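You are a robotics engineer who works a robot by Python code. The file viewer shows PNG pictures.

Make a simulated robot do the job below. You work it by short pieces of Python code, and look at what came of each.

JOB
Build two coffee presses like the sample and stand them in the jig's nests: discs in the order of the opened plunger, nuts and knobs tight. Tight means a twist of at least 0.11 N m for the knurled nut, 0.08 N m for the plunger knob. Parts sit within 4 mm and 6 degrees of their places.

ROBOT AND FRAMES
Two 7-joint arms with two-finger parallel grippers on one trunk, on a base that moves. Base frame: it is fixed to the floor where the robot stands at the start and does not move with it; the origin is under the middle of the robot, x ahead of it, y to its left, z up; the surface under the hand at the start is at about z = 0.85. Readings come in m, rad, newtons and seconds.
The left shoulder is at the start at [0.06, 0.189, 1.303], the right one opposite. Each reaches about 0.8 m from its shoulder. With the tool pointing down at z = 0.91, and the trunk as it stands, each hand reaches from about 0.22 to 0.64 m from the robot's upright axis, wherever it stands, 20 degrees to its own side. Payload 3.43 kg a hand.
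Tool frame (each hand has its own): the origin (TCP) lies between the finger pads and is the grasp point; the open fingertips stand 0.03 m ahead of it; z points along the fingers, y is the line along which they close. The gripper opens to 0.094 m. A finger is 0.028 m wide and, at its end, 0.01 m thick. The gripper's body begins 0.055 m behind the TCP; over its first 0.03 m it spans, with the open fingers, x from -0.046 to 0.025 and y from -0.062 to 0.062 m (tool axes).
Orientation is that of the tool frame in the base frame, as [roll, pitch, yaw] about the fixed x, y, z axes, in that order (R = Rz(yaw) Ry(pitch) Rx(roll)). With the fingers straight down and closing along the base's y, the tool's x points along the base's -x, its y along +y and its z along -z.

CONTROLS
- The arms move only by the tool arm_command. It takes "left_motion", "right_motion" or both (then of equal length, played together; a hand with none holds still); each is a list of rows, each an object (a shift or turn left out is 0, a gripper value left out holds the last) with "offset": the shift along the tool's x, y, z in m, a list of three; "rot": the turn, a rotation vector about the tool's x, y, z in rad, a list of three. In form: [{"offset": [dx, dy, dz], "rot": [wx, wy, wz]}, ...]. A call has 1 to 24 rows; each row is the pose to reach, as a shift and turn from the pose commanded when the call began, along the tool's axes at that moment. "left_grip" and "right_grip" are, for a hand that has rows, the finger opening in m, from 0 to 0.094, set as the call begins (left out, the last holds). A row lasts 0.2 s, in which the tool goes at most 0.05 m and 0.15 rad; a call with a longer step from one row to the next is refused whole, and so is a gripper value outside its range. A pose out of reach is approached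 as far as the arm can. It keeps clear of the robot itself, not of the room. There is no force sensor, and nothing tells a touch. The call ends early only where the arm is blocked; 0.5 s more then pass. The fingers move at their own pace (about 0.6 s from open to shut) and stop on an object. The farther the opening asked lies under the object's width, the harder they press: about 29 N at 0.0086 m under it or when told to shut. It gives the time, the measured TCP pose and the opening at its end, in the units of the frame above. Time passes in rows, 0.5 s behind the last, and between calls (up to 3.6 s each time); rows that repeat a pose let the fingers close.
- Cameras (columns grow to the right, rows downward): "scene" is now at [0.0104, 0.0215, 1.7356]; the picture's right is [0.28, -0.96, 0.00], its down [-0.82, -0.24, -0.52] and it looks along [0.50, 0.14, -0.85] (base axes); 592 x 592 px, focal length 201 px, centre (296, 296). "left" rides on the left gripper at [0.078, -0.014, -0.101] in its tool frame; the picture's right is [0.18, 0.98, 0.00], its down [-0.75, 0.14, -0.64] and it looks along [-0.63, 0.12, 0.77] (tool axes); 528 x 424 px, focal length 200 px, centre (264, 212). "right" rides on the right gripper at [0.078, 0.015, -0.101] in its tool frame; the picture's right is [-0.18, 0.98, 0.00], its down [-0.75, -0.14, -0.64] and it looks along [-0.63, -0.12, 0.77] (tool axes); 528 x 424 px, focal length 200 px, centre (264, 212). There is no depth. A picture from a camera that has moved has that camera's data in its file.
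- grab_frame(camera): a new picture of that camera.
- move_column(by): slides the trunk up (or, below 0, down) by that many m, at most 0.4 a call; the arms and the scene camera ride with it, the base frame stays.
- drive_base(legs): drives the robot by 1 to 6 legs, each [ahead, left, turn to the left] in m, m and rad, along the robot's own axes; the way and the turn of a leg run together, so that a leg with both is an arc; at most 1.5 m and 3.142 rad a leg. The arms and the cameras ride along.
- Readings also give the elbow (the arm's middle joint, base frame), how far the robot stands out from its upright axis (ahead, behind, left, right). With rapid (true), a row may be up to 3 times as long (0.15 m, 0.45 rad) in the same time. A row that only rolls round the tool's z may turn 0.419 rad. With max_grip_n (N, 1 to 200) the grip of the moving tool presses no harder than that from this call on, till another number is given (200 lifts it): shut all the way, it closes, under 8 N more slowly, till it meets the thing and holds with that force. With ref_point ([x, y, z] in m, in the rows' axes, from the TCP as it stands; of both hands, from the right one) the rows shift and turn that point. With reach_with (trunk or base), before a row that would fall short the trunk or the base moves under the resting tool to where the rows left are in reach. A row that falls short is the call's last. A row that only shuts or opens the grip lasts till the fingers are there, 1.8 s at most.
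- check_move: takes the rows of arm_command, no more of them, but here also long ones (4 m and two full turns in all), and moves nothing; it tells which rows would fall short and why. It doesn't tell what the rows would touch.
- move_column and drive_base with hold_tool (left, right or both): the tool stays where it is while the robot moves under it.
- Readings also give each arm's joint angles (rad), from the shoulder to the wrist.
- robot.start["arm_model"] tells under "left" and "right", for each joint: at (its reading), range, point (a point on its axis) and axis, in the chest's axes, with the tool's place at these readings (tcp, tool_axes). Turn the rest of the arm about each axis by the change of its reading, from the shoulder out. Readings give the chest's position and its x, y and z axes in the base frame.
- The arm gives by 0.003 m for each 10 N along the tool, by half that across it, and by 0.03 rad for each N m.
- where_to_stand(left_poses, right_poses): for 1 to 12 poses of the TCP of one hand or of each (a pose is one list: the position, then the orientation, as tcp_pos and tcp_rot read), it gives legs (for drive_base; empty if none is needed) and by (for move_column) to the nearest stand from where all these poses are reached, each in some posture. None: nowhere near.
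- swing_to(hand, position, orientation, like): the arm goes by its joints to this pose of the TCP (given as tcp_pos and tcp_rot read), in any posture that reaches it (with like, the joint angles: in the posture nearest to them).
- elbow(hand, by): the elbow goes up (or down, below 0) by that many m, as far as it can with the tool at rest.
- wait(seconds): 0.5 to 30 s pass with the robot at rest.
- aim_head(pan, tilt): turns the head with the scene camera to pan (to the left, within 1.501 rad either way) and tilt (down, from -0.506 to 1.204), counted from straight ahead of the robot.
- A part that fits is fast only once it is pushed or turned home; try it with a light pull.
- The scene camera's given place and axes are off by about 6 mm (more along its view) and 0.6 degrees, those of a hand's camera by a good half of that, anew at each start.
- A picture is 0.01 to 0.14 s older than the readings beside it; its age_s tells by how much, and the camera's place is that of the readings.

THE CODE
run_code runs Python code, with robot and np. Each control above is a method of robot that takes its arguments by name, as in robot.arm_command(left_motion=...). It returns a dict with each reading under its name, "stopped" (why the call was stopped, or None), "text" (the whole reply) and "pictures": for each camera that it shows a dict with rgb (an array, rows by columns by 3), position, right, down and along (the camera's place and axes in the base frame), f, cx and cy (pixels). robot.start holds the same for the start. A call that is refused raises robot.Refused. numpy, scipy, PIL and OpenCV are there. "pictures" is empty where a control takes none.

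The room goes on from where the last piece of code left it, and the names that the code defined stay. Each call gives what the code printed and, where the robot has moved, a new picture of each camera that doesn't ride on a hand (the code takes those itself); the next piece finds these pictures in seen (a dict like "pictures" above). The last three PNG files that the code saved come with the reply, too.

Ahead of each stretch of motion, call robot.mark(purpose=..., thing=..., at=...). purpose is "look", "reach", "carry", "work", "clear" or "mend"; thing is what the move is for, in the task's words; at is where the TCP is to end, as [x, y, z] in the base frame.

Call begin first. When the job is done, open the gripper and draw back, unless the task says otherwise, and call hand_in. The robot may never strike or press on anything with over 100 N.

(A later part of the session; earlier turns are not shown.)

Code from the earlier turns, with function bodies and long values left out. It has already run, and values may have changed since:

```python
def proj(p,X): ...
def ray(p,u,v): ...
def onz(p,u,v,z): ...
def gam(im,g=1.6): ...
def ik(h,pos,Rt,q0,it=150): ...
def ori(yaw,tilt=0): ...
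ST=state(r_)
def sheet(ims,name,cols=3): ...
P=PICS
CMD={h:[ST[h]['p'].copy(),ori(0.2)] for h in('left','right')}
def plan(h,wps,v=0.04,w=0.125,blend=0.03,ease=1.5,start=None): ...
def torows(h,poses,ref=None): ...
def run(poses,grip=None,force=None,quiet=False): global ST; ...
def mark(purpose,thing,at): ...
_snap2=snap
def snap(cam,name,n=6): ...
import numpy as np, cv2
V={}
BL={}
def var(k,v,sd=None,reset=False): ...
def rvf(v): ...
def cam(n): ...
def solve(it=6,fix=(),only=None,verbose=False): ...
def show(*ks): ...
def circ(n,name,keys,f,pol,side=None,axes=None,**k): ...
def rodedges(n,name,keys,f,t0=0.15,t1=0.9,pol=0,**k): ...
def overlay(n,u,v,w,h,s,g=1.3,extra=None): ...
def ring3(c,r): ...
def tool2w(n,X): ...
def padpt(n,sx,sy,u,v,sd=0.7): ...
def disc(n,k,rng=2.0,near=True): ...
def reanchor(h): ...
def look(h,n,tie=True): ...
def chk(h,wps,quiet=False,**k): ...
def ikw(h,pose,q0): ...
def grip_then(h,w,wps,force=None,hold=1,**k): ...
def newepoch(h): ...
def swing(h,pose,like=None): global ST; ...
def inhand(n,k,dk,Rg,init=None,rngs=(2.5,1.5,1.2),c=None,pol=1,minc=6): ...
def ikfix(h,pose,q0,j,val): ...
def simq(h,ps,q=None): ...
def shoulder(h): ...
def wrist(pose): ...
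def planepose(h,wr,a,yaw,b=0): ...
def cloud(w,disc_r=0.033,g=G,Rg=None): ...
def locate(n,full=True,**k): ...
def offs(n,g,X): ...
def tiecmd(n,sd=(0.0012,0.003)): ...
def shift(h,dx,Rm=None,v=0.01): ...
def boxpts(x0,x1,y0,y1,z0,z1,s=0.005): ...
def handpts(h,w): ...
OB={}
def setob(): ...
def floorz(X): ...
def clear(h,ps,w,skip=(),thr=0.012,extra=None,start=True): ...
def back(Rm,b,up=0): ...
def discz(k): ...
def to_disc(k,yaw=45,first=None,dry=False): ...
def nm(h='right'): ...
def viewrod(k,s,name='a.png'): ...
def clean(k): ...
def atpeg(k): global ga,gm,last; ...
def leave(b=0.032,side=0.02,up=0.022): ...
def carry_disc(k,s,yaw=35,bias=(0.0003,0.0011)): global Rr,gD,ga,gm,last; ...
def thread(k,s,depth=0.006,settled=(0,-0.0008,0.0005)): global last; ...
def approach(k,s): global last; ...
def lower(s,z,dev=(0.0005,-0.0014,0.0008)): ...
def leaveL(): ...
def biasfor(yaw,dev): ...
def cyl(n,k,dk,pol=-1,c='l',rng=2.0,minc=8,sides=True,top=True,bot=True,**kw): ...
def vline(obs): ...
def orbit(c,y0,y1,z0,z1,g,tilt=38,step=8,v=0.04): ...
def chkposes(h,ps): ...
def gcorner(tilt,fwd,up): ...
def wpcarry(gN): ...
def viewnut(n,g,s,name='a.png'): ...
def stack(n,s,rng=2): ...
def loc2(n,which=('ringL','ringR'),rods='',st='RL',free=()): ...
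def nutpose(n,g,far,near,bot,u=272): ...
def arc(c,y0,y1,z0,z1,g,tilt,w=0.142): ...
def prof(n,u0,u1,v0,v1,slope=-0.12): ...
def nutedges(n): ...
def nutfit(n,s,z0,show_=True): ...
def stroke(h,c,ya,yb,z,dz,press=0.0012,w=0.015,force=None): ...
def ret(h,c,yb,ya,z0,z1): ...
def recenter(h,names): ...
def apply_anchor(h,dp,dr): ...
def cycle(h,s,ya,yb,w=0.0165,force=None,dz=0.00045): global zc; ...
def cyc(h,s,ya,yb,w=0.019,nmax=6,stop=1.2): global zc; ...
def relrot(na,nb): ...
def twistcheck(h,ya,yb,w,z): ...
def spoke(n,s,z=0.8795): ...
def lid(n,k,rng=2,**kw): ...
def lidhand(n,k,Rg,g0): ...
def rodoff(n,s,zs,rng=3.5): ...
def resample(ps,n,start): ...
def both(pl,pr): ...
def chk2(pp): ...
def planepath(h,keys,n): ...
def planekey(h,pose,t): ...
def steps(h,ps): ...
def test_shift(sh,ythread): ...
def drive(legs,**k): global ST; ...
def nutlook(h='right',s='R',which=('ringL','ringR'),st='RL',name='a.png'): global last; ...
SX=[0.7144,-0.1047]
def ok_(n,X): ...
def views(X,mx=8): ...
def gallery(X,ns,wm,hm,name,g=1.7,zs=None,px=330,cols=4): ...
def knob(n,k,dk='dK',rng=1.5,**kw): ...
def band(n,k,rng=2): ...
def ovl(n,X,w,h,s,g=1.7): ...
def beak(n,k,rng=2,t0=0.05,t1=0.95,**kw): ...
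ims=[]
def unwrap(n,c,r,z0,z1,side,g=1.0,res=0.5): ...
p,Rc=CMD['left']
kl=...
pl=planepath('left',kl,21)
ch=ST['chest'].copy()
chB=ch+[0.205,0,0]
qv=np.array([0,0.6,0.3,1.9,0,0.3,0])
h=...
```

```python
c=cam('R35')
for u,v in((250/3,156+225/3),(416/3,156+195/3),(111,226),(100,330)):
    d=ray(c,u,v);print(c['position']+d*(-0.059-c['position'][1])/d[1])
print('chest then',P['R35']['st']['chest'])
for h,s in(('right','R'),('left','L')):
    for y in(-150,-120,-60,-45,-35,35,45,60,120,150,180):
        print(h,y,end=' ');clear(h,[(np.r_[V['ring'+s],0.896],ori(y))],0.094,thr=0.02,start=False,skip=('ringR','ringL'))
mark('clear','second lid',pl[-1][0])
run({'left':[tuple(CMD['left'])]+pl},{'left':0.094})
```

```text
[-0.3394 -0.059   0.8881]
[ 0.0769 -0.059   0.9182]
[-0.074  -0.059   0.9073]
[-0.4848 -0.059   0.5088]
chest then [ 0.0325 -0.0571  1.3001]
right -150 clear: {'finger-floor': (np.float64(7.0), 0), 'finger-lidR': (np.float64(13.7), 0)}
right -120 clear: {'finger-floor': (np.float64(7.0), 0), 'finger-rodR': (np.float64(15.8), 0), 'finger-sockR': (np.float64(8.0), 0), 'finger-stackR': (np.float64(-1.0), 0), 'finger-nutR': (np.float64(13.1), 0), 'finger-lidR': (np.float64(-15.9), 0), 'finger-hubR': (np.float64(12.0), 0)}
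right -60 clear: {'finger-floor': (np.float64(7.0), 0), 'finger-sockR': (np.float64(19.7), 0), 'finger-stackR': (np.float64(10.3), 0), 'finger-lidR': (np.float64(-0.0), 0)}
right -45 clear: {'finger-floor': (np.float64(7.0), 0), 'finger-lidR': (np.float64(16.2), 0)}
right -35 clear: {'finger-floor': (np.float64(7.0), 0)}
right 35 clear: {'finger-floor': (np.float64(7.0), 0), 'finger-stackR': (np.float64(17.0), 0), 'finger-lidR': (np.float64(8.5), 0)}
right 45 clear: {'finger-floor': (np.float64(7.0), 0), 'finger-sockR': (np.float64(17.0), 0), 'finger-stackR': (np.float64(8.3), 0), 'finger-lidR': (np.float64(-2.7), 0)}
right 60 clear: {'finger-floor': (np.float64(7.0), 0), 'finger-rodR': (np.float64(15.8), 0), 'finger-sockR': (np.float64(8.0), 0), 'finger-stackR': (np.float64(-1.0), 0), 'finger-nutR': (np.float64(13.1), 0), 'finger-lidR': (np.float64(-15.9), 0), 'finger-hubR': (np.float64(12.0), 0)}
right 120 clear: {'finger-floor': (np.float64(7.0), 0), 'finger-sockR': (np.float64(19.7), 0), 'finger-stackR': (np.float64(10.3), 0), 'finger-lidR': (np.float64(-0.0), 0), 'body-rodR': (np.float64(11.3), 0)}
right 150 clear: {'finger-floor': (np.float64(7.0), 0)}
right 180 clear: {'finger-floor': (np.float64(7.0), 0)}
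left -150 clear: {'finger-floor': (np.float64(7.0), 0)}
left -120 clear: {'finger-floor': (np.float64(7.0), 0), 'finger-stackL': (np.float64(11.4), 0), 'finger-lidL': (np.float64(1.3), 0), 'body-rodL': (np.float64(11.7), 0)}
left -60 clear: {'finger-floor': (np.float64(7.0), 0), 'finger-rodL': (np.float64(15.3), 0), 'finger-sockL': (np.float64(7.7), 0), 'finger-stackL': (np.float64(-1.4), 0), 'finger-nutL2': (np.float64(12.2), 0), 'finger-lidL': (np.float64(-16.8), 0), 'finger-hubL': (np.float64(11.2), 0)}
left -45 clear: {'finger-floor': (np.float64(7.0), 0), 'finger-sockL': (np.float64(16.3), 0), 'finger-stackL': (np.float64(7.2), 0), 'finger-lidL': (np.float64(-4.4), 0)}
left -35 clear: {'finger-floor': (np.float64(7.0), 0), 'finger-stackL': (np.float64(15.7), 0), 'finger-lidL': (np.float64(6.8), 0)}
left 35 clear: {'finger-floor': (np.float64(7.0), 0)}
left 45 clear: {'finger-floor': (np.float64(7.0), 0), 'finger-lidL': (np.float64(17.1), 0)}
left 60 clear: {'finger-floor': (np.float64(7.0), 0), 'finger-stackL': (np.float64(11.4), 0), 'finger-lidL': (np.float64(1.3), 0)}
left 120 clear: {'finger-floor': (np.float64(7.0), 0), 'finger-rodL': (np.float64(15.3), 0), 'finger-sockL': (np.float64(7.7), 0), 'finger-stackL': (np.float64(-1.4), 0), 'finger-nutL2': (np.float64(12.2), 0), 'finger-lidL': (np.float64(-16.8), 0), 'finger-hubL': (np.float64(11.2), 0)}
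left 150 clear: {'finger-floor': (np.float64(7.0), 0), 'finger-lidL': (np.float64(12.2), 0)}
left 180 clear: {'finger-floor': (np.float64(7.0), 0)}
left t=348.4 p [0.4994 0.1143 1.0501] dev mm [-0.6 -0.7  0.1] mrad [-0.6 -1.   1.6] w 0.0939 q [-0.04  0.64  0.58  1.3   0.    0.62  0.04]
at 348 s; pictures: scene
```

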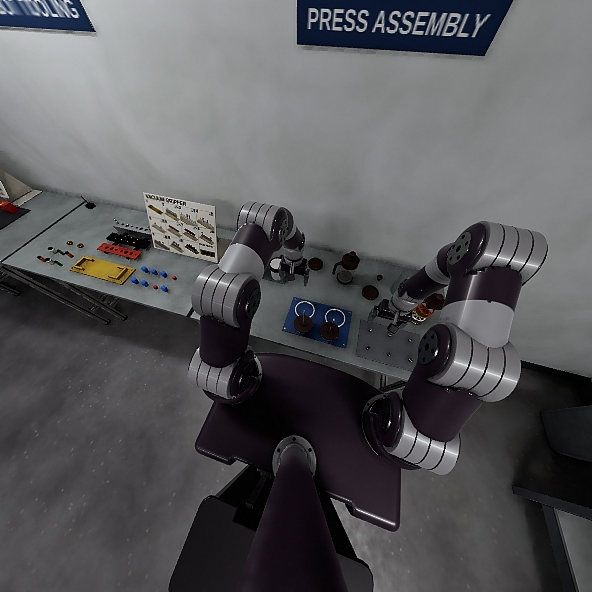

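```python
import inspect
names=[k for k,v in globals().items() if callable(v) and getattr(v,'__module__',None) in (None,'__main__') or (callable(v) and hasattr(v,'__code__') and not k.startswith('_'))]
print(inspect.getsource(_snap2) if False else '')
n1=nm('left');look('left',n1);n2=nm('right');look('right',n2);snap('scene','S80')
print(n1,n2)
from PIL import Image
def sv(im,name,s=2,g=1.4):
    Image.fromarray(gam(im,g)).resize((im.shape[1]*s,im.shape[0]*s),Image.BICUBIC).save(name)
sv(P['S80']['rgb'],'a.png');sv(P[n1]['rgb'],'b.png');sv(P[n2]['rgb'],'c.png')
print(ST['base'],ST['chest'])
print([k for k in P])
```

```text
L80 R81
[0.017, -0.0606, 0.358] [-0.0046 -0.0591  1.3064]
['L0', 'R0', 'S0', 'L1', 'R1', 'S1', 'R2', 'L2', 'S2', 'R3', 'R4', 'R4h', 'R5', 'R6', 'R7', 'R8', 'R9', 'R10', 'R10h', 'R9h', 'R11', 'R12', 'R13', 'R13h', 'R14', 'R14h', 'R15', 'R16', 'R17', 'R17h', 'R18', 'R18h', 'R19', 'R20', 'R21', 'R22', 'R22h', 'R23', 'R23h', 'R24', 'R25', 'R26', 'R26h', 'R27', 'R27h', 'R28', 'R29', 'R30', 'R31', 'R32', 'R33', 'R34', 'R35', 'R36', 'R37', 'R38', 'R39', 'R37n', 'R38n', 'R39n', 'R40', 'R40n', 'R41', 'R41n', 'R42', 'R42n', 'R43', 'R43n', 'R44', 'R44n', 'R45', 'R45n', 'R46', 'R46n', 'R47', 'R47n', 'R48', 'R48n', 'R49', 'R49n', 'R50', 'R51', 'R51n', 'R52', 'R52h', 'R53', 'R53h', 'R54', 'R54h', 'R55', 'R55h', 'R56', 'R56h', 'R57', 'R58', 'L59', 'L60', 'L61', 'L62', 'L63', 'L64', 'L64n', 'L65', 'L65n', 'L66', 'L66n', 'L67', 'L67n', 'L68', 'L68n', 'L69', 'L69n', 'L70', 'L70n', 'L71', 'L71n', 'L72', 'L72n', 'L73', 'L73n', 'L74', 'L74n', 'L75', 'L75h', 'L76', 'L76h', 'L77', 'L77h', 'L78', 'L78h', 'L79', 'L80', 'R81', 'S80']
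at 348 s; pictures: a.png, b.png, c.png
```

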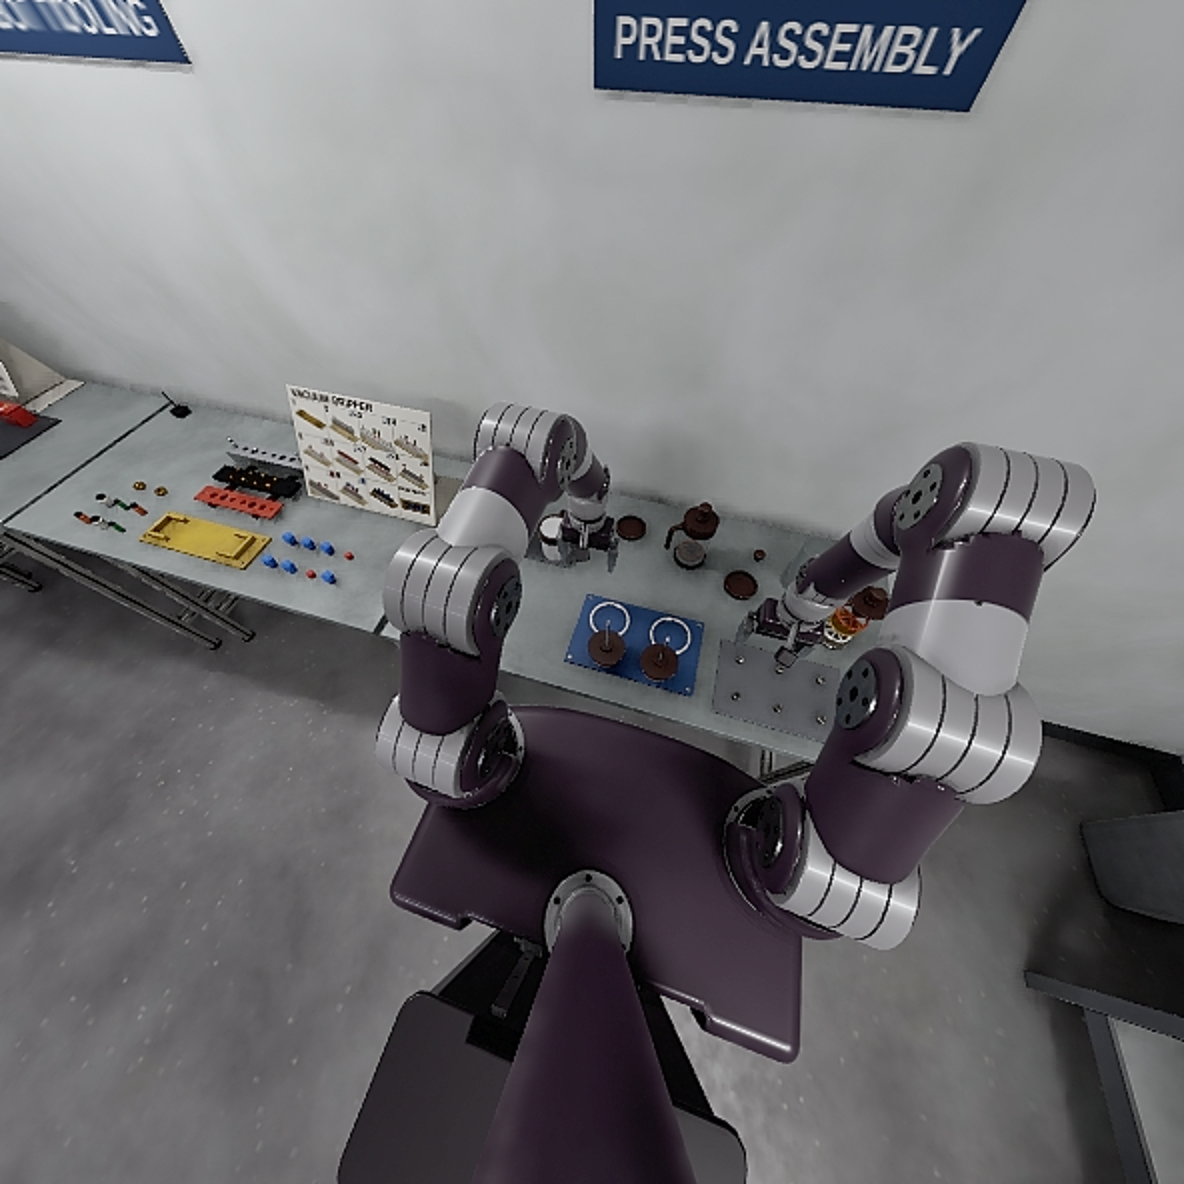

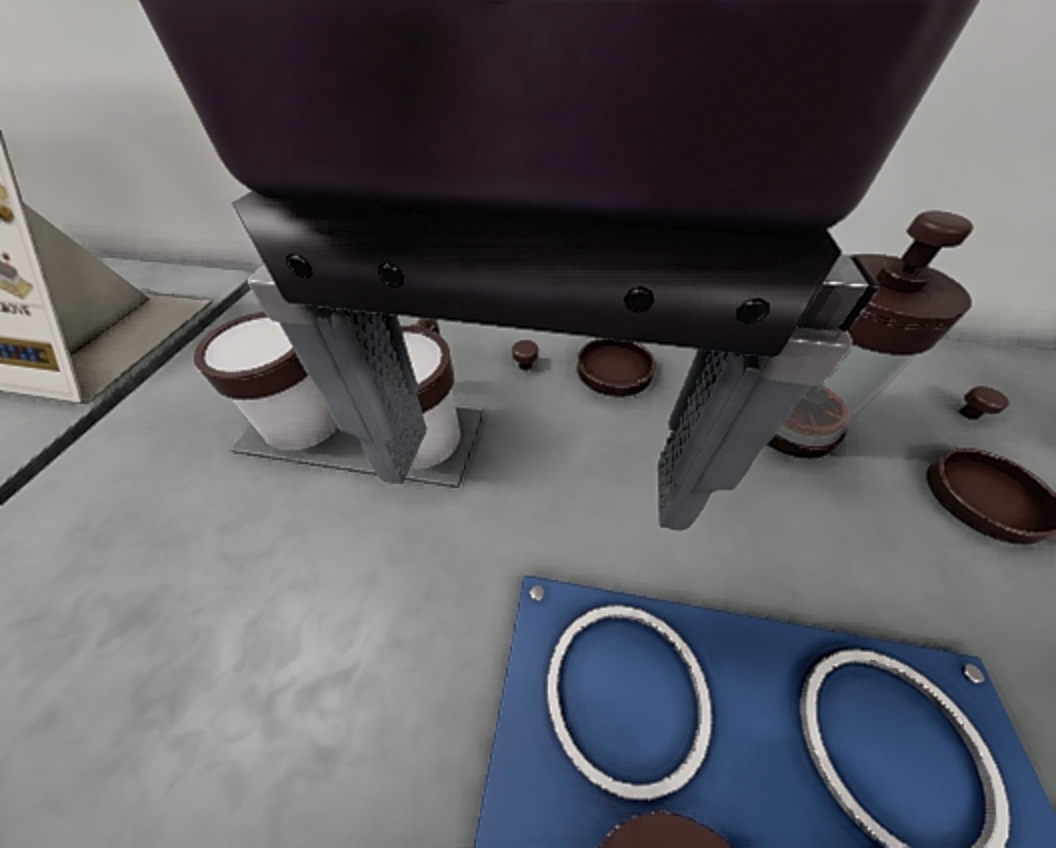

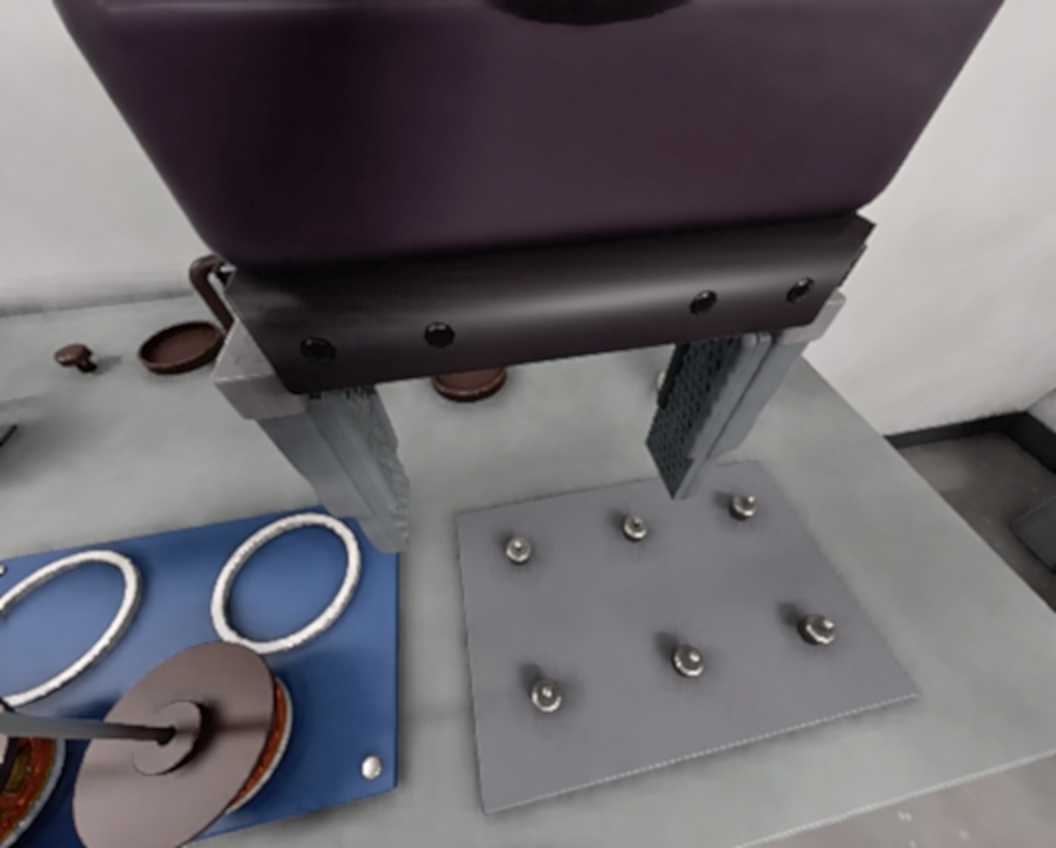

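```python
r=robot.grab_frame(camera='scene');print(r['text'][:1800])
p=P['S80']
print(p.keys())
for uv in [(765/2,750/2),(765/2,783/2),(800/2,768/2),(770/2,778/2),(245/2,635/2),(215/2,645/2)]:
    print(uv,onz(p,uv[0],uv[1],0.0),onz(p,uv[0],uv[1],0.05))
for uv in [(415/2,995/2),(345/2,1150/2),(480/2,1015/2),(740/2,1140/2),(690/2,1100/2)]:
    print('base',uv,onz(p,uv[0],uv[1],0.25))
```

```text
taken
dict_keys(['position', 'right', 'down', 'along', 'f', 'cx', 'cy', 'age_s', 'rgb', 'cam', 'name', 'st', 'cmd'])
(382.5, 375.0) [ 0.4929 -0.6316  0.    ] [ 0.4789 -0.6146  0.05  ]
(382.5, 391.5) [ 0.3678 -0.6399  0.    ] [ 0.3574 -0.6226  0.05  ]
(400.0, 384.0) [ 0.4628 -0.7703  0.    ] [ 0.4497 -0.7493  0.05  ]
(385.0, 389.0) [ 0.3917 -0.6576  0.    ] [ 0.3806 -0.6398  0.05  ]
(122.5, 317.5) [0.3251 1.774  0.    ] [0.3159 1.7219 0.05  ]
(107.5, 322.5) [0.2426 1.8724 0.    ] [0.2358 1.8175 0.05  ]
base (207.5, 497.5) [-0.4798  0.3159  0.25  ]
base (172.5, 575.0) [-0.7636  0.3411  0.25  ]
base (240.0, 507.5) [-0.4658  0.1317  0.25  ]
base (370.0, 570.0) [-0.4865 -0.5488  0.25  ]
base (345.0, 550.0) [-0.4574 -0.425   0.25  ]
at 348 s; pictures: none, as the robot has not moved
```

```python
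print({k:v for k,v in robot.start.items() if k not in('pictures','arm_model','text')})
import re
print(re.findall(r'[^\n]*stand[^\n]*',robot.start['text'])[:5])
```

```text
{'stopped': None, 'time': 0.0, 'left_tcp_pos': [0.328, 0.4274, 1.1203], 'left_tcp_rot': [3.141, -0.003, -3.14], 'left_gripper_width': 0.0937, 'left_joint angles': [0.728, 0.33, 0.456, 1.815, 0.0, 0.541, -0.728], 'left_elbow': [0.198, 0.3135, 1.5427], 'right_tcp_pos': [0.3319, -0.1109, 1.1097], 'right_tcp_rot': [-3.139, -0.002, -3.141], 'right_gripper_width': 0.0939, 'right_joint angles': [-0.279, 0.309, 0.309, 2.224, 0.0, 0.3, 0.279], 'right_elbow': [0.2222, -0.1456, 1.5647], 'trunk travel left (down, up)': [-0.875, 0.115], 'robot x, y, heading': [0.0013, 0.0018, 0.004], 'stands out': [0.383, 0.23, 0.49, 0.269], 'chest position': [0.0018, 0.001, 1.3017], 'chest axes': [[1.0, 0.0, -0.0011], [0.0, 1.0, -0.0009], [0.0011, 0.0009, 1.0]], 'head pan, tilt': [0.283, 1.025]}
['stands out: [0.383, 0.23, 0.49, 0.269]']
at 348 s; pictures: none, as the robot has not moved
```

```python
sh=np.array([0.205,0,0])
def P3(k,z): return np.r_[V[k][:2],z]
print(V['ringL'],V['ringR'])
def tst(h,wps):
    ps=[(np.array(p)-sh,R) for p,R in wps];print(h,robot.check_move(**{h+'_motion':torows(h,ps)})['text'][:500])
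tst('right',[(P3('bk1',1.04),ori(-40)),(P3('bk1',0.971),ori(-40)),(P3('bk1',1.01),ori(-40)),([0.58,-0.2,1.01],ori(-15)),([0.58,0.0,1.01],ori(10)),(P3('baseL',1.0),ori(25)),(P3('baseL',0.965),ori(25)),(P3('baseL',1.0),ori(25)),(P3('ringL',1.0),ori(60)),(P3('ringL',0.98),ori(60)),(P3('ringL',1.05),ori(60))])
tst('right',[(P3('bk2',1.04),ori(45)),(P3('bk2',0.971),ori(45)),(P3('bk2',1.01),ori(45)),(P3('baseR',1.0),ori(10)),(P3('baseR',0.965),ori(10)),(P3('ringR',1.0),ori(-27)),(P3('ringR',0.98),ori(-27)),(P3('ringR',1.05),ori(-27))])
tst('left',[(P3('band1',1.01),ori(-45)),(P3('band1',0.96),ori(-45)),(P3('band1',1.06),ori(-45)),([0.55,0.15,1.06],ori(20)),(P3('ringL',1.05),ori(78)),(P3('ringL',1.0),ori(78))])
tst('left',[(P3('band2',1.01),ori(-45)),(P3('band2',0.96),ori(-45)),(P3('band2',1.06),ori(-45)),([0.55,0.15,1.06],ori(20)),(P3('ringR',1.05),ori(78)),(P3('ringR',1.0),ori(78))])
# sweep of the drive
for h in('left','right'):
    ps=[(CMD[h][0]+sh*t,CMD[h][1]) for t in np.linspace(0.1,1,10)];clear(h,ps,0.094,thr=0.04)
```

```text
[0.4591 0.0489] [ 0.4605 -0.1011]
right right hand would fall short: row 6, 7, 8, 9, 10, 11 (row 6: the arm would meet the other arm; short by 0.107 m and 0.14 rad; another posture of the arm reaches the last pose; with reach_with the robot looks for a place from which the rows are in reach)
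right every row is in reach
left every row is in reach
left every row is in reach
clear: {}
clear: {}
at 348 s; pictures: scene
```

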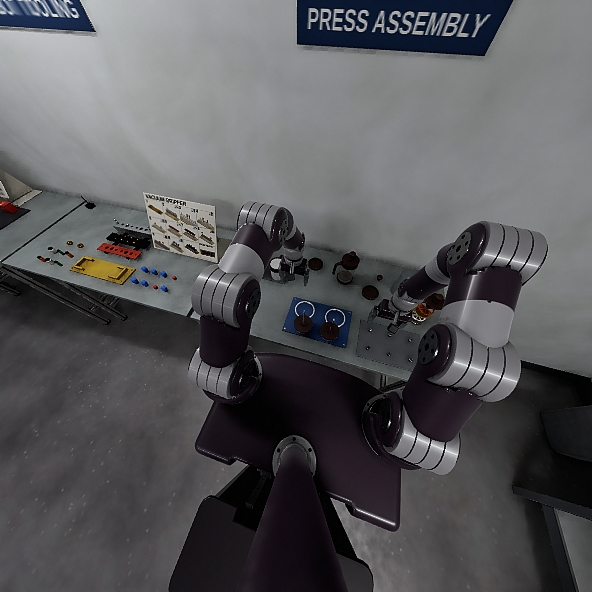

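```python
wr=[(P3('bk1',1.04),ori(-40)),(P3('bk1',0.971),ori(-40)),(P3('bk1',1.01),ori(-40)),([0.58,-0.2,1.01],ori(-15)),([0.58,0.0,1.01],ori(10)),(P3('baseL',1.0),ori(25)),(P3('baseL',0.965),ori(25)),(P3('baseL',1.0),ori(25)),(P3('ringL',1.0),ori(60)),(P3('ringL',0.98),ori(60)),(P3('ringL',1.05),ori(60))]
for lp in [(P3('band1',1.01),ori(-45)),(P3('band1',1.01),ori(0)),(P3('band2',1.01),ori(-45))]:
    wl=[lp]*len(wr)
    print(robot.check_move(right_motion=torows('right',[(np.array(p)-sh,R) for p,R in wr]),left_motion=torows('left',[(np.array(p)-sh,R) for p,R in wl]))['text'][:500])
```

```text
right hand would fall short: row 6, 7, 8 (row 6: joint 6 at its end (1 is at the shoulder); short by 0.032 m and 0.035 rad; another posture of the arm reaches the last pose; with reach_with the robot looks for a place from which the rows are in reach)
right hand would fall short: row 6, 7, 8 (row 6: joint 6 at its end (1 is at the shoulder); short by 0.033 m and 0.035 rad; another posture of the arm reaches the last pose; with reach_with the robot looks for a place from which the rows are in reach)
right hand would fall short: row 6, 7, 8 (row 6: joint 6 at its end (1 is at the shoulder); short by 0.032 m and 0.035 rad; another posture of the arm reaches the last pose; with reach_with the robot looks for a place from which the rows are in reach)
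at 348 s; pictures: scene
```

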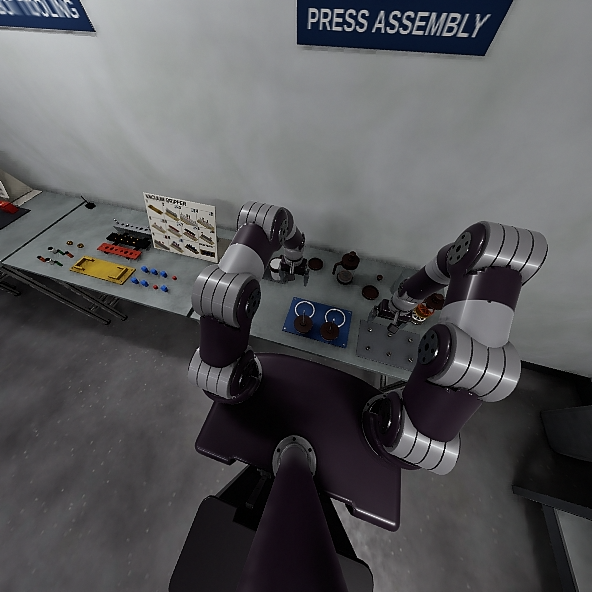

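```python
wr2=[(P3('bk2',1.04),ori(45)),(P3('bk2',0.971),ori(45)),(P3('bk2',1.01),ori(45)),(P3('baseR',1.0),ori(10)),(P3('baseR',0.965),ori(10)),(P3('ringR',1.0),ori(-27)),(P3('ringR',0.98),ori(-27)),(P3('ringR',1.05),ori(-27))]
wl2=[(P3('band1',1.01),ori(-45)),(P3('band1',0.96),ori(-45)),(P3('band1',1.06),ori(-45)),([0.55,0.15,1.06],ori(20)),(P3('ringL',1.05),ori(78)),(P3('ringL',1.0),ori(78)),(P3('ringL',1.06),ori(78)),(P3('band2',1.01),ori(-45)),(P3('band2',0.96),ori(-45)),(P3('band2',1.06),ori(-45)),([0.55,0.15,1.06],ori(20)),(P3('ringR',1.05),ori(78)),(P3('ringR',1.0),ori(78)),(P3('ringR',1.06),ori(78)),(P3('knobL',1.0),ori(0)),(P3('knobL',0.89),ori(0))]
def tst2(sh):
    sh=np.array(sh);w=wr+wr2+[(P3('knobR',1.0),ori(0)),(P3('knobR',0.89),ori(0))];wl=[(P3('band1',1.01),ori(-45))]*len(w)
    a=robot.check_move(right_motion=torows('right',[(np.array(p)-sh,R) for p,R in w[:11]]),left_motion=torows('left',[(np.array(p)-sh,R) for p,R in wl[:11]]))['text'][:130]
    b=robot.check_move(right_motion=torows('right',[(np.array(p)-sh,R) for p,R in w[11:]]))['text'][:130]
    c=robot.check_move(left_motion=torows('left',[(np.array(p)-sh,R) for p,R in wl2]),right_motion=torows('right',[(P3('knobR',1.0)-sh,ori(0))]*len(wl2)))['text'][:130]
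    print(sh,'|',a,'|',b,'|',c)
for s in [(0.205,0.06,0),(0.24,0,0),(0.23,0.05,0),(0.205,0,0.05),(0.205,0,0.10),(0.22,0.04,0.05),(0.22,0.04,0.1)]:
    try: tst2(s)
    except Exception as e: print(s,e)
```

```text
[0.205 0.06  0.   ] | right hand would fall short: row 8 (row 8: joint 6 at its end (1 is at the shoulder); short by 0.008 m and 0.0 rad; another postur | every row is in reach | every row is in reach
[0.24 0.   0.  ] | right hand would fall short: row 8, 9, 11 (row 8: joint 6 at its end (1 is at the shoulder); short by 0.012 m and 0.0 rad; the las | right hand would fall short: row 6, 7, 8, 9 (row 6: the arm would meet the robot's body; short by 0.026 m and 0.07 rad; another po | left hand would fall short: row 5, 7, 14 (row 5: the arm would meet the robot's body; short by 0.005 m and 0.035 rad; another post
[0.23 0.05 0.  ] | right hand would fall short: row 9, 11 (row 9: the arm would meet the robot's body; short by 0.004 m and 0.0 rad; the last pose is | right hand would fall short: row 6, 8, 9 (row 6: the arm would meet the robot's body; short by 0.012 m and 0.035 rad; another post | every row is in reach
[0.205 0.    0.05 ] | right hand would fall short: row 6, 7, 8 (row 6: joint 6 at its end (1 is at the shoulder); short by 0.032 m and 0.035 rad; anothe | every row is in reach | every row is in reach
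[0.205 0.    0.1  ] | right hand would fall short: row 6, 7, 8 (row 6: joint 6 at its end (1 is at the shoulder); short by 0.039 m and 0.052 rad; anothe | every row is in reach | every row is in reach
[0.22 0.04 0.05] | every row is in reach | every row is in reach | every row is in reach
[0.22 0.04 0.1 ] | right hand would fall short: row 6, 7, 8 (row 6: joint 6 at its end (1 is at the shoulder); short by 0.005 m and 0.0 rad; another  | every row is in reach | every row is in reach
at 348 s; pictures: scene
```

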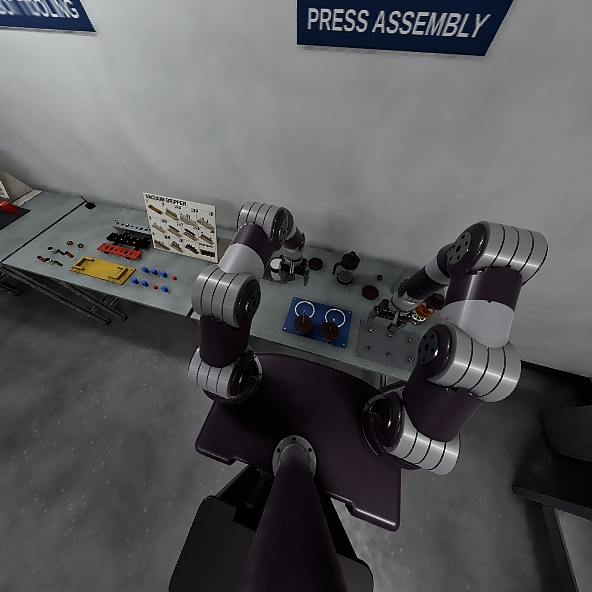

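```python
for s in [(0.205,0.08,0),(0.21,0.07,0),(0.215,0.06,0),(0.215,0.08,0),(0.205,0.10,0),(0.22,0.07,0),(0.195,0.09,0),(0.21,0.07,0.03)]:
    try: tst2(s)
    except Exception as e: print(s,e)
am=robot.start['arm_model']['right'];print(am if not isinstance(am,dict) else {k:(v if k!='joints' else [j['range'] for j in v]) for k,v in am.items()})
```

```text
[0.205 0.08  0.   ] | every row is in reach | right hand would fall short: row 1, 2, 3 (row 1: joint 6 at its end (1 is at the shoulder); short by 0.016 m and 0.035 rad; anothe | every row is in reach
[0.21 0.07 0.  ] | every row is in reach | right hand would fall short: row 1 (row 1: joint 6 at its end (1 is at the shoulder); short by 0.003 m and 0.0 rad; another postur | every row is in reach
[0.215 0.06  0.   ] | every row is in reach | every row is in reach | every row is in reach
[0.215 0.08  0.   ] | every row is in reach | right hand would fall short: row 1 (row 1: joint 6 at its end (1 is at the shoulder); short by 0.006 m and 0.017 rad; another post | every row is in reach
[0.205 0.1   0.   ] | every row is in reach | right hand would fall short: row 1, 2, 3 (row 1: joint 6 at its end (1 is at the shoulder); short by 0.03 m and 0.07 rad; another  | every row is in reach
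[0.22 0.07 0.  ] | every row is in reach | right hand would fall short: row 8 (row 8: the arm would meet the robot's body; short by 0.051 m and 0.0 rad; another posture of t | every row is in reach
[0.195 0.09  0.   ] | every row is in reach | right hand would fall short: row 1, 2, 3 (row 1: joint 6 at its end (1 is at the shoulder); short by 0.033 m and 0.07 rad; another | every row is in reach
[0.21 0.07 0.03] | every row is in reach | every row is in reach | every row is in reach
{'at': [-0.27838, 0.30962, 0.30927, 2.22303, -0.00017, 0.30002, 0.27873], 'range': [[-2.25147, 2.25147], [-0.31416, 2.70526], [-0.45379, 1.65806], [0.03491, 2.56563], [-2.86234, 2.86234], [-2.00713, 0.95993], [-3.00197, 3.00197]], 'point': [[0.0586, -0.19, -0.0997], [0.0585, -0.1901, 0.0003], [0.1048, -0.1769, 0.1516], [0.2204, -0.1439, 0.2609], [0.2769, -0.1277, 0.1886], [0.3294, -0.1126, 0.0129], [0.3294, -0.1126, -0.0571]], 'axis': [[0.0011, 0.0009, -1.0], [-0.2749, 0.9615, 0.0006], [-0.2749, 0.9615, 0.0006], [-0.2749, 0.9615, 0.0006], [0.285, 0.0821, -0.955], [-0.2751, 0.9614, 0.0005], [0.001, 0.0008, -1.0]], 'slides': [False, False, False, False, False, False, False], 'tcp': [0.3296, -0.1125, -0.1921], 'tool_axes': [[-1.0, 0.0, -0.001], [0.0, 1.0, 0.0008], [0.001, 0.0008, -1.0]]}
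at 348 s; pictures: scene
```

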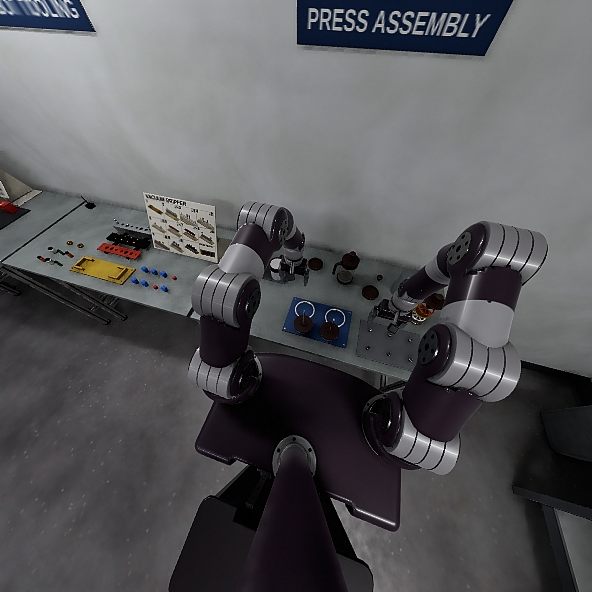

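```python
def j6(h,p,yaw,sh):
    ps=plan(h,[(np.array(p)-np.array(sh),ori(yaw))]);qs=simq(h,ps);return qs
q=j6('right',P3('baseL',0.99),25,(0.215,0.06,0));print(type(q),np.round(np.array(q)[-1] if np.ndim(q)>1 else q,2))
```

```text
<class 'numpy.ndarray'> [-0.48  1.43 -0.09  0.88 -0.    0.92  0.05  0.  ]
at 348 s; pictures: none, as the robot has not moved
```

```python
for s in [(0.205,0.06,0),(0.215,0.06,0),(0.215,0.06,0.03),(0.215,0.065,0.0),(0.22,0.055,0.0),(0.205,0.10,0)]:
    print(s,[ (k,np.round(j6('right',P3(k,z),y,s)[[1,2,3,5]],2)) for k,z,y in [('baseL',0.99,25),('baseL',0.965,25),('bk2',1.03,45),('bk2',0.97,45),('bk1',1.03,-40)]])
```

```text
57,  0.06,  0.  ]])), ('baseL', array([[-0.06,  0.73,  0.23,  1.86, -0.  ,  0.32, -0.01,  0.  ],
       [-0.14,  0.8 ,  0.21,  1.78, -0.  ,  0.36,  0.02,  0.  ],
       [-0.21,  0.88,  0.18,  1.67, -0.  ,  0.41,  0.04,  0.  ],
       [-0.33,  1.06,  0.11,  1.43, -0.  ,  0.55,  0.06,  0.  ]])), ('bk2', array([[ 0.19,  0.71,  0.22,  1.87, -0.  ,  0.34, -0.33,  0.  ],
       [ 0.28,  0.77,  0.19,  1.78, -0.  ,  0.4 , -0.52,  0.  ],
       [ 0.36,  0.83,  0.16,  1.68, -0.  ,  0.47, -0.7 ,  0.  ],
       [ 0.49,  1.01,  0.07,  1.42, -0.  ,  0.65, -1.03,  0.  ]])), ('bk2', array([[ 0.18,  0.72,  0.23,  1.87, -0.  ,  0.32, -0.3 ,  0.  ],
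       [ 0.26,  0.79,  0.21,  1.79, -0.  ,  0.35, -0.47,  0.  ],
       [ 0.33,  0.86,  0.19,  1.69, -0.  ,  0.4 , -0.63,  0.  ],
       [ 0.45,  1.03,  0.12,  1.46, -0.  ,  0.53, -0.93,  0.  ]])), ('bk1', array([[ 0.17,  0.72,  0.22,  1.85, -0.  ,  0.35,  0.  ,  0.  ],
       [ 0.23,  0.78,  0.19,  1.76, -0.  ,  0.41,  0.06,  0.  ],
       [ 0.29,  0.86,  0.15,  1.65, -0.  ,  0.49,  0.12,  0.  ],
       [ 0.39,  1.03,  0.06,  1.39, -0.  ,  0.65,  0.27,  0.  ]]))]
(0.215, 0.06, 0) [('baseL', array([[-0.06,  0.71,  0.23,  1.87, -0.  ,  0.32, -0.01,  0.  ],
       [-0.14,  0.78,  0.21,  1.79, -0.  ,  0.36,  0.02,  0.  ],
       [-0.21,  0.84,  0.18,  1.7 , -0.  ,  0.42,  0.04,  0.  ],
       [-0.33,  1.01,  0.11,  1.48, -0.  ,  0.55,  0.07,  0.  ]])), ('baseL', array([[-0.06,  0.72,  0.24,  1.87, -0.  ,  0.31, -0.01,  0.  ],
       [-0.14,  0.79,  0.21,  1.79, -0.  ,  0.35,  0.02,  0.  ],
       [-0.21,  0.87,  0.19,  1.69, -0.  ,  0.4 ,  0.04,  0.  ],
       [-0.33,  1.04,  0.12,  1.46, -0.  ,  0.53,  0.07,  0.  ]])), ('bk2', array([[ 0.2 ,  0.7 ,  0.22,  1.88, -0.  ,  0.34, -0.33,  0.  ],
       [ 0.28,  0.76,  0.2 ,  1.79, -0.  ,  0.39, -0.52,  0.  ],
       [ 0.36,  0.82,  0.16,  1.7 , -0.  ,  0.46, -0.7 ,  0.  ],
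       [ 0.49,  0.99,  0.08,  1.45, -0.  ,  0.62, -1.04,  0.  ]])), ('bk2', array([[ 0.2 ,  0.73,  0.23,  1.86, -0.  ,  0.32, -0.33,  0.  ],
       [ 0.28,  0.8 ,  0.21,  1.77, -0.  ,  0.36, -0.52,  0.  ],
       [ 0.36,  0.89,  0.18,  1.66, -0.  ,  0.41, -0.7 ,  0.  ],
       [ 0.49,  1.09,  0.1 ,  1.4 , -0.  ,  0.57, -1.04,  0.  ]])), ('bk1', array([[ 0.17,  0.71,  0.22,  1.86, -0.  ,  0.35,  0.  ,  0.  ],
       [ 0.24,  0.78,  0.19,  1.77, -0.  ,  0.4 ,  0.06,  0.  ],
       [ 0.3 ,  0.84,  0.16,  1.67, -0.  ,  0.47,  0.12,  0.  ],
       [ 0.4 ,  1.01,  0.08,  1.43, -0.  ,  0.62,  0.26,  0.  ]]))]
(0.215, 0.06, 0.03) [('baseL', array([[-0.06,  0.73,  0.24,  1.87, -0.  ,  0.31, -0.01,  0.  ],
       [-0.14,  0.8 ,  0.22,  1.78, -0.  ,  0.35,  0.02,  0.  ],
       [-0.21,  0.87,  0.19,  1.69, -0.  ,  0.4 ,  0.04,  0.  ],
       [-0.33,  1.05,  0.12,  1.45, -0.  ,  0.52,  0.07,  0.  ]])), ('baseL', array([[-0.06,  0.74,  0.24,  1.86, -0.  ,  0.3 , -0.01,  0.  ],
       [-0.14,  0.81,  0.22,  1.77, -0.  ,  0.34,  0.02,  0.  ],
       [-0.21,  0.89,  0.2 ,  1.67, -0.  ,  0.38,  0.04,  0.  ],
       [-0.33,  1.09,  0.12,  1.43, -0.  ,  0.5 ,  0.07,  0.  ]])), ('bk2', array([[ 0.2 ,  0.72,  0.23,  1.87, -0.  ,  0.33, -0.33,  0.  ],
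       [ 0.28,  0.78,  0.2 ,  1.78, -0.  ,  0.38, -0.52,  0.  ],
       [ 0.36,  0.85,  0.17,  1.68, -0.  ,  0.44, -0.7 ,  0.  ],
       [ 0.49,  1.04,  0.09,  1.42, -0.  ,  0.59, -1.04,  0.  ]])), ('bk2', array([[ 0.18,  0.73,  0.24,  1.87, -0.  ,  0.3 , -0.3 ,  0.  ],
       [ 0.26,  0.8 ,  0.22,  1.79, -0.  ,  0.33, -0.47,  0.  ],
       [ 0.33,  0.88,  0.2 ,  1.69, -0.  ,  0.37, -0.63,  0.  ],
       [ 0.46,  1.06,  0.13,  1.46, -0.  ,  0.49, -0.94,  0.  ]])), ('bk1', array([[ 0.17,  0.73,  0.23,  1.85, -0.  ,  0.33,  0.  ,  0.  ],
       [ 0.24,  0.8 ,  0.2 ,  1.76, -0.  ,  0.38,  0.06,  0.  ],
       [ 0.3 ,  0.88,  0.17,  1.65, -0.  ,  0.44,  0.12,  0.  ],
       [ 0.4 ,  1.07,  0.09,  1.4 , -0.  ,  0.58,  0.26,  0.  ]]))]
(0.215, 0.065, 0.0) [('baseL', array([[-0.07,  0.72,  0.23,  1.86, -0.  ,  0.33, -0.  ,  0.  ],
       [-0.16,  0.79,  0.2 ,  1.77, -0.  ,  0.38,  0.03,  0.  ],
       [-0.23,  0.87,  0.17,  1.66, -0.  ,  0.44,  0.05,  0.  ],
       [-0.36,  1.07,  0.08,  1.39, -0.  ,  0.6 ,  0.06,  0.  ]])), ('baseL', array([[-0.06,  0.72,  0.24,  1.87, -0.  ,  0.31, -0.01,  0.  ],
       [-0.14,  0.79,  0.22,  1.79, -0.  ,  0.35,  0.02,  0.  ],
       [-0.21,  0.87,  0.19,  1.69, -0.  ,  0.4 ,  0.04,  0.  ],
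       [-0.33,  1.04,  0.12,  1.46, -0.  ,  0.52,  0.06,  0.  ]])), ('bk2', array([[ 0.2 ,  0.7 ,  0.22,  1.87, -0.  ,  0.34, -0.33,  0.  ],
       [ 0.29,  0.76,  0.2 ,  1.79, -0.  ,  0.4 , -0.52,  0.  ],
       [ 0.37,  0.83,  0.16,  1.69, -0.  ,  0.46, -0.71,  0.  ],
       [ 0.5 ,  0.99,  0.08,  1.44, -0.  ,  0.63, -1.04,  0.  ]])), ('bk2', array([[ 0.18,  0.72,  0.24,  1.88, -0.  ,  0.31, -0.3 ,  0.  ],
       [ 0.26,  0.78,  0.22,  1.8 , -0.  ,  0.35, -0.47,  0.  ],
       [ 0.34,  0.85,  0.19,  1.7 , -0.  ,  0.39, -0.64,  0.  ],
       [ 0.46,  1.02,  0.12,  1.48, -0.  ,  0.52, -0.94,  0.  ]])), ('bk1', array([[ 0.17,  0.72,  0.22,  1.86, -0.  ,  0.35, -0.  ,  0.  ],
       [ 0.24,  0.78,  0.19,  1.77, -0.  ,  0.4 ,  0.05,  0.  ],
       [ 0.3 ,  0.85,  0.16,  1.67, -0.  ,  0.47,  0.11,  0.  ],
       [ 0.41,  1.01,  0.07,  1.42, -0.  ,  0.63,  0.25,  0.  ]]))]
(0.22, 0.055, 0.0) [('baseL', array([[-0.06,  0.71,  0.23,  1.88, -0.  ,  0.32, -0.  ,  0.  ],
       [-0.14,  0.77,  0.21,  1.8 , -0.  ,  0.36,  0.03,  0.  ],
       [-0.22,  0.84,  0.18,  1.71, -0.  ,  0.41,  0.05,  0.  ],
       [-0.34,  1.  ,  0.11,  1.49, -0.  ,  0.54,  0.07,  0.  ]])), ('baseL', array([[-0.06,  0.72,  0.24,  1.87, -0.  ,  0.31, -0.  ,  0.  ],
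       [-0.14,  0.79,  0.22,  1.79, -0.  ,  0.35,  0.03,  0.  ],
       [-0.22,  0.86,  0.19,  1.69, -0.  ,  0.39,  0.05,  0.  ],
       [-0.34,  1.04,  0.12,  1.46, -0.  ,  0.52,  0.07,  0.  ]])), ('bk2', array([[ 0.19,  0.7 ,  0.23,  1.88, -0.  ,  0.34, -0.33,  0.  ],
       [ 0.28,  0.76,  0.2 ,  1.8 , -0.  ,  0.39, -0.52,  0.  ],
       [ 0.36,  0.82,  0.17,  1.71, -0.  ,  0.45, -0.7 ,  0.  ],
       [ 0.49,  0.98,  0.09,  1.47, -0.  ,  0.61, -1.04,  0.  ]])), ('bk2', array([[ 0.19,  0.73,  0.24,  1.87, -0.  ,  0.31, -0.33,  0.  ],
       [ 0.28,  0.8 ,  0.21,  1.78, -0.  ,  0.35, -0.52,  0.  ],
       [ 0.36,  0.88,  0.18,  1.67, -0.  ,  0.41, -0.7 ,  0.  ],
       [ 0.49,  1.07,  0.1 ,  1.42, -0.  ,  0.55, -1.04,  0.  ]])), ('bk1', array([[ 0.16,  0.71,  0.22,  1.87, -0.  ,  0.34,  0.  ,  0.  ],
       [ 0.23,  0.77,  0.2 ,  1.78, -0.  ,  0.4 ,  0.06,  0.  ],
       [ 0.29,  0.83,  0.16,  1.69, -0.  ,  0.46,  0.12,  0.  ],
       [ 0.39,  0.99,  0.09,  1.46, -0.  ,  0.6 ,  0.27,  0.  ]]))]
(0.205, 0.1, 0) [('baseL', array([[-0.05,  0.73,  0.23,  1.86, -0.  ,  0.33, -0.02,  0.  ],
       [-0.13,  0.8 ,  0.2 ,  1.76, -0.  ,  0.38, -0.  ,  0.  ],
       [-0.2 ,  0.88,  0.17,  1.66, -0.  ,  0.44,  0.01,  0.  ],
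       [-0.31,  1.06,  0.09,  1.4 , -0.  ,  0.6 ,  0.01,  0.  ]])), ('baseL', array([[-0.05,  0.74,  0.23,  1.85, -0.  ,  0.32, -0.02,  0.  ],
       [-0.13,  0.82,  0.21,  1.75, -0.  ,  0.37, -0.  ,  0.  ],
       [-0.2 ,  0.9 ,  0.17,  1.64, -0.  ,  0.42,  0.01,  0.  ],
       [-0.31,  1.11,  0.09,  1.37, -0.  ,  0.57,  0.01,  0.  ]])), ('bk2', array([[ 0.2 ,  0.7 ,  0.23,  1.88, -0.  ,  0.34, -0.31,  0.  ],
       [ 0.29,  0.76,  0.2 ,  1.8 , -0.  ,  0.39, -0.49,  0.  ],
       [ 0.37,  0.82,  0.16,  1.7 , -0.  ,  0.46, -0.66,  0.  ],
       [ 0.5 ,  0.98,  0.08,  1.46, -0.  ,  0.62, -0.98,  0.  ]])), ('bk2', array([[ 0.2 ,  0.72,  0.23,  1.87, -0.  ,  0.32, -0.31,  0.  ],
       [ 0.29,  0.79,  0.21,  1.78, -0.  ,  0.36, -0.49,  0.  ],
       [ 0.37,  0.87,  0.18,  1.67, -0.  ,  0.42, -0.66,  0.  ],
       [ 0.5 ,  1.07,  0.1 ,  1.41, -0.  ,  0.57, -0.98,  0.  ]])), ('bk1', array([[ 0.17,  0.71,  0.22,  1.87, -0.  ,  0.34, -0.03,  0.  ],
       [ 0.24,  0.77,  0.19,  1.78, -0.  ,  0.4 ,  0.  ,  0.  ],
       [ 0.31,  0.83,  0.16,  1.68, -0.  ,  0.47,  0.04,  0.  ],
       [ 0.42,  0.99,  0.08,  1.45, -0.  ,  0.62,  0.14,  0.  ]]))]
at 348 s; pictures: none, as the robot has not moved
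```

```python
for s in [(0.205,0.06,0),(0.215,0.06,0),(0.215,0.06,0.03),(0.215,0.065,0.0),(0.22,0.055,0.0),(0.205,0.10,0)]:
    print(s,[ (k,float(np.round(np.array(j6('right',P3(k,z),y,s))[-1][5],2))) for k,z,y in [('baseL',0.99,25),('baseL',0.965,25),('bk2',1.03,45),('bk2',0.97,45),('bk1',1.03,-40)]])
```

```text
(0.205, 0.06, 0) [('baseL', 0.94), ('baseL', 0.94), ('bk2', 0.94), ('bk2', 0.91), ('bk1', 0.69)]
(0.215, 0.06, 0) [('baseL', 0.92), ('baseL', 0.92), ('bk2', 0.91), ('bk2', 0.86), ('bk1', 0.65)]
(0.215, 0.06, 0.03) [('baseL', 0.92), ('baseL', 0.93), ('bk2', 0.88), ('bk2', 0.86), ('bk1', 0.61)]
(0.215, 0.065, 0.0) [('baseL', 0.91), ('baseL', 0.9), ('bk2', 0.92), ('bk2', 0.88), ('bk1', 0.66)]
(0.22, 0.055, 0.0) [('baseL', 0.91), ('baseL', 0.9), ('bk2', 0.87), ('bk2', 0.82), ('bk1', 0.63)]
(0.205, 0.1, 0) [('baseL', 0.87), ('baseL', 0.86), ('bk2', 0.94), ('bk2', 0.94), ('bk1', 0.75)]
at 348 s; pictures: none, as the robot has not moved
```

```python
sh=np.array([0.215,0.063,0])
for h in('left','right'):
    ps=[(CMD[h][0]+sh*t,CMD[h][1]) for t in np.linspace(0.1,1,10)];clear(h,ps,0.094,thr=0.04)
mark('reach','beaker',CMD['right'][0]+sh)
r=drive([[0.215,0.063,0.0]])
print(ST['chest'],r['stands out'])
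nL=nm('left');look('left',nL);nR=nm('right');look('right',nR);print(nL,nR)
sv(P[nL]['rgb'],'b.png');sv(P[nR]['rgb'],'c.png')
```

```text
clear: {}
clear: {}
None [0.017, -0.0606, 0.358] [0.1956, 0.0765, 0.356]
left t=350.8 p [0.7136 0.177  1.0515] dev mm [-0.6 -0.7  1.5] mrad [ 1.6 -1.   0.6] w 0.0939 q [-0.04  0.64  0.58  1.3   0.    0.62  0.04]
right t=350.8 p [ 0.6181 -0.2091  1.0494] dev mm [ 2.9  0.  -0.6] mrad [ 1.6 -2.   3.6] w 0.0937 q [ 0.07  0.64  0.26  1.97  0.    0.28 -0.07]
[0.2104 0.0031 1.3057] [0.551, 0.254, 0.265, 0.275]
L82 R83
at 351 s; pictures: scene, b.png, c.png
```

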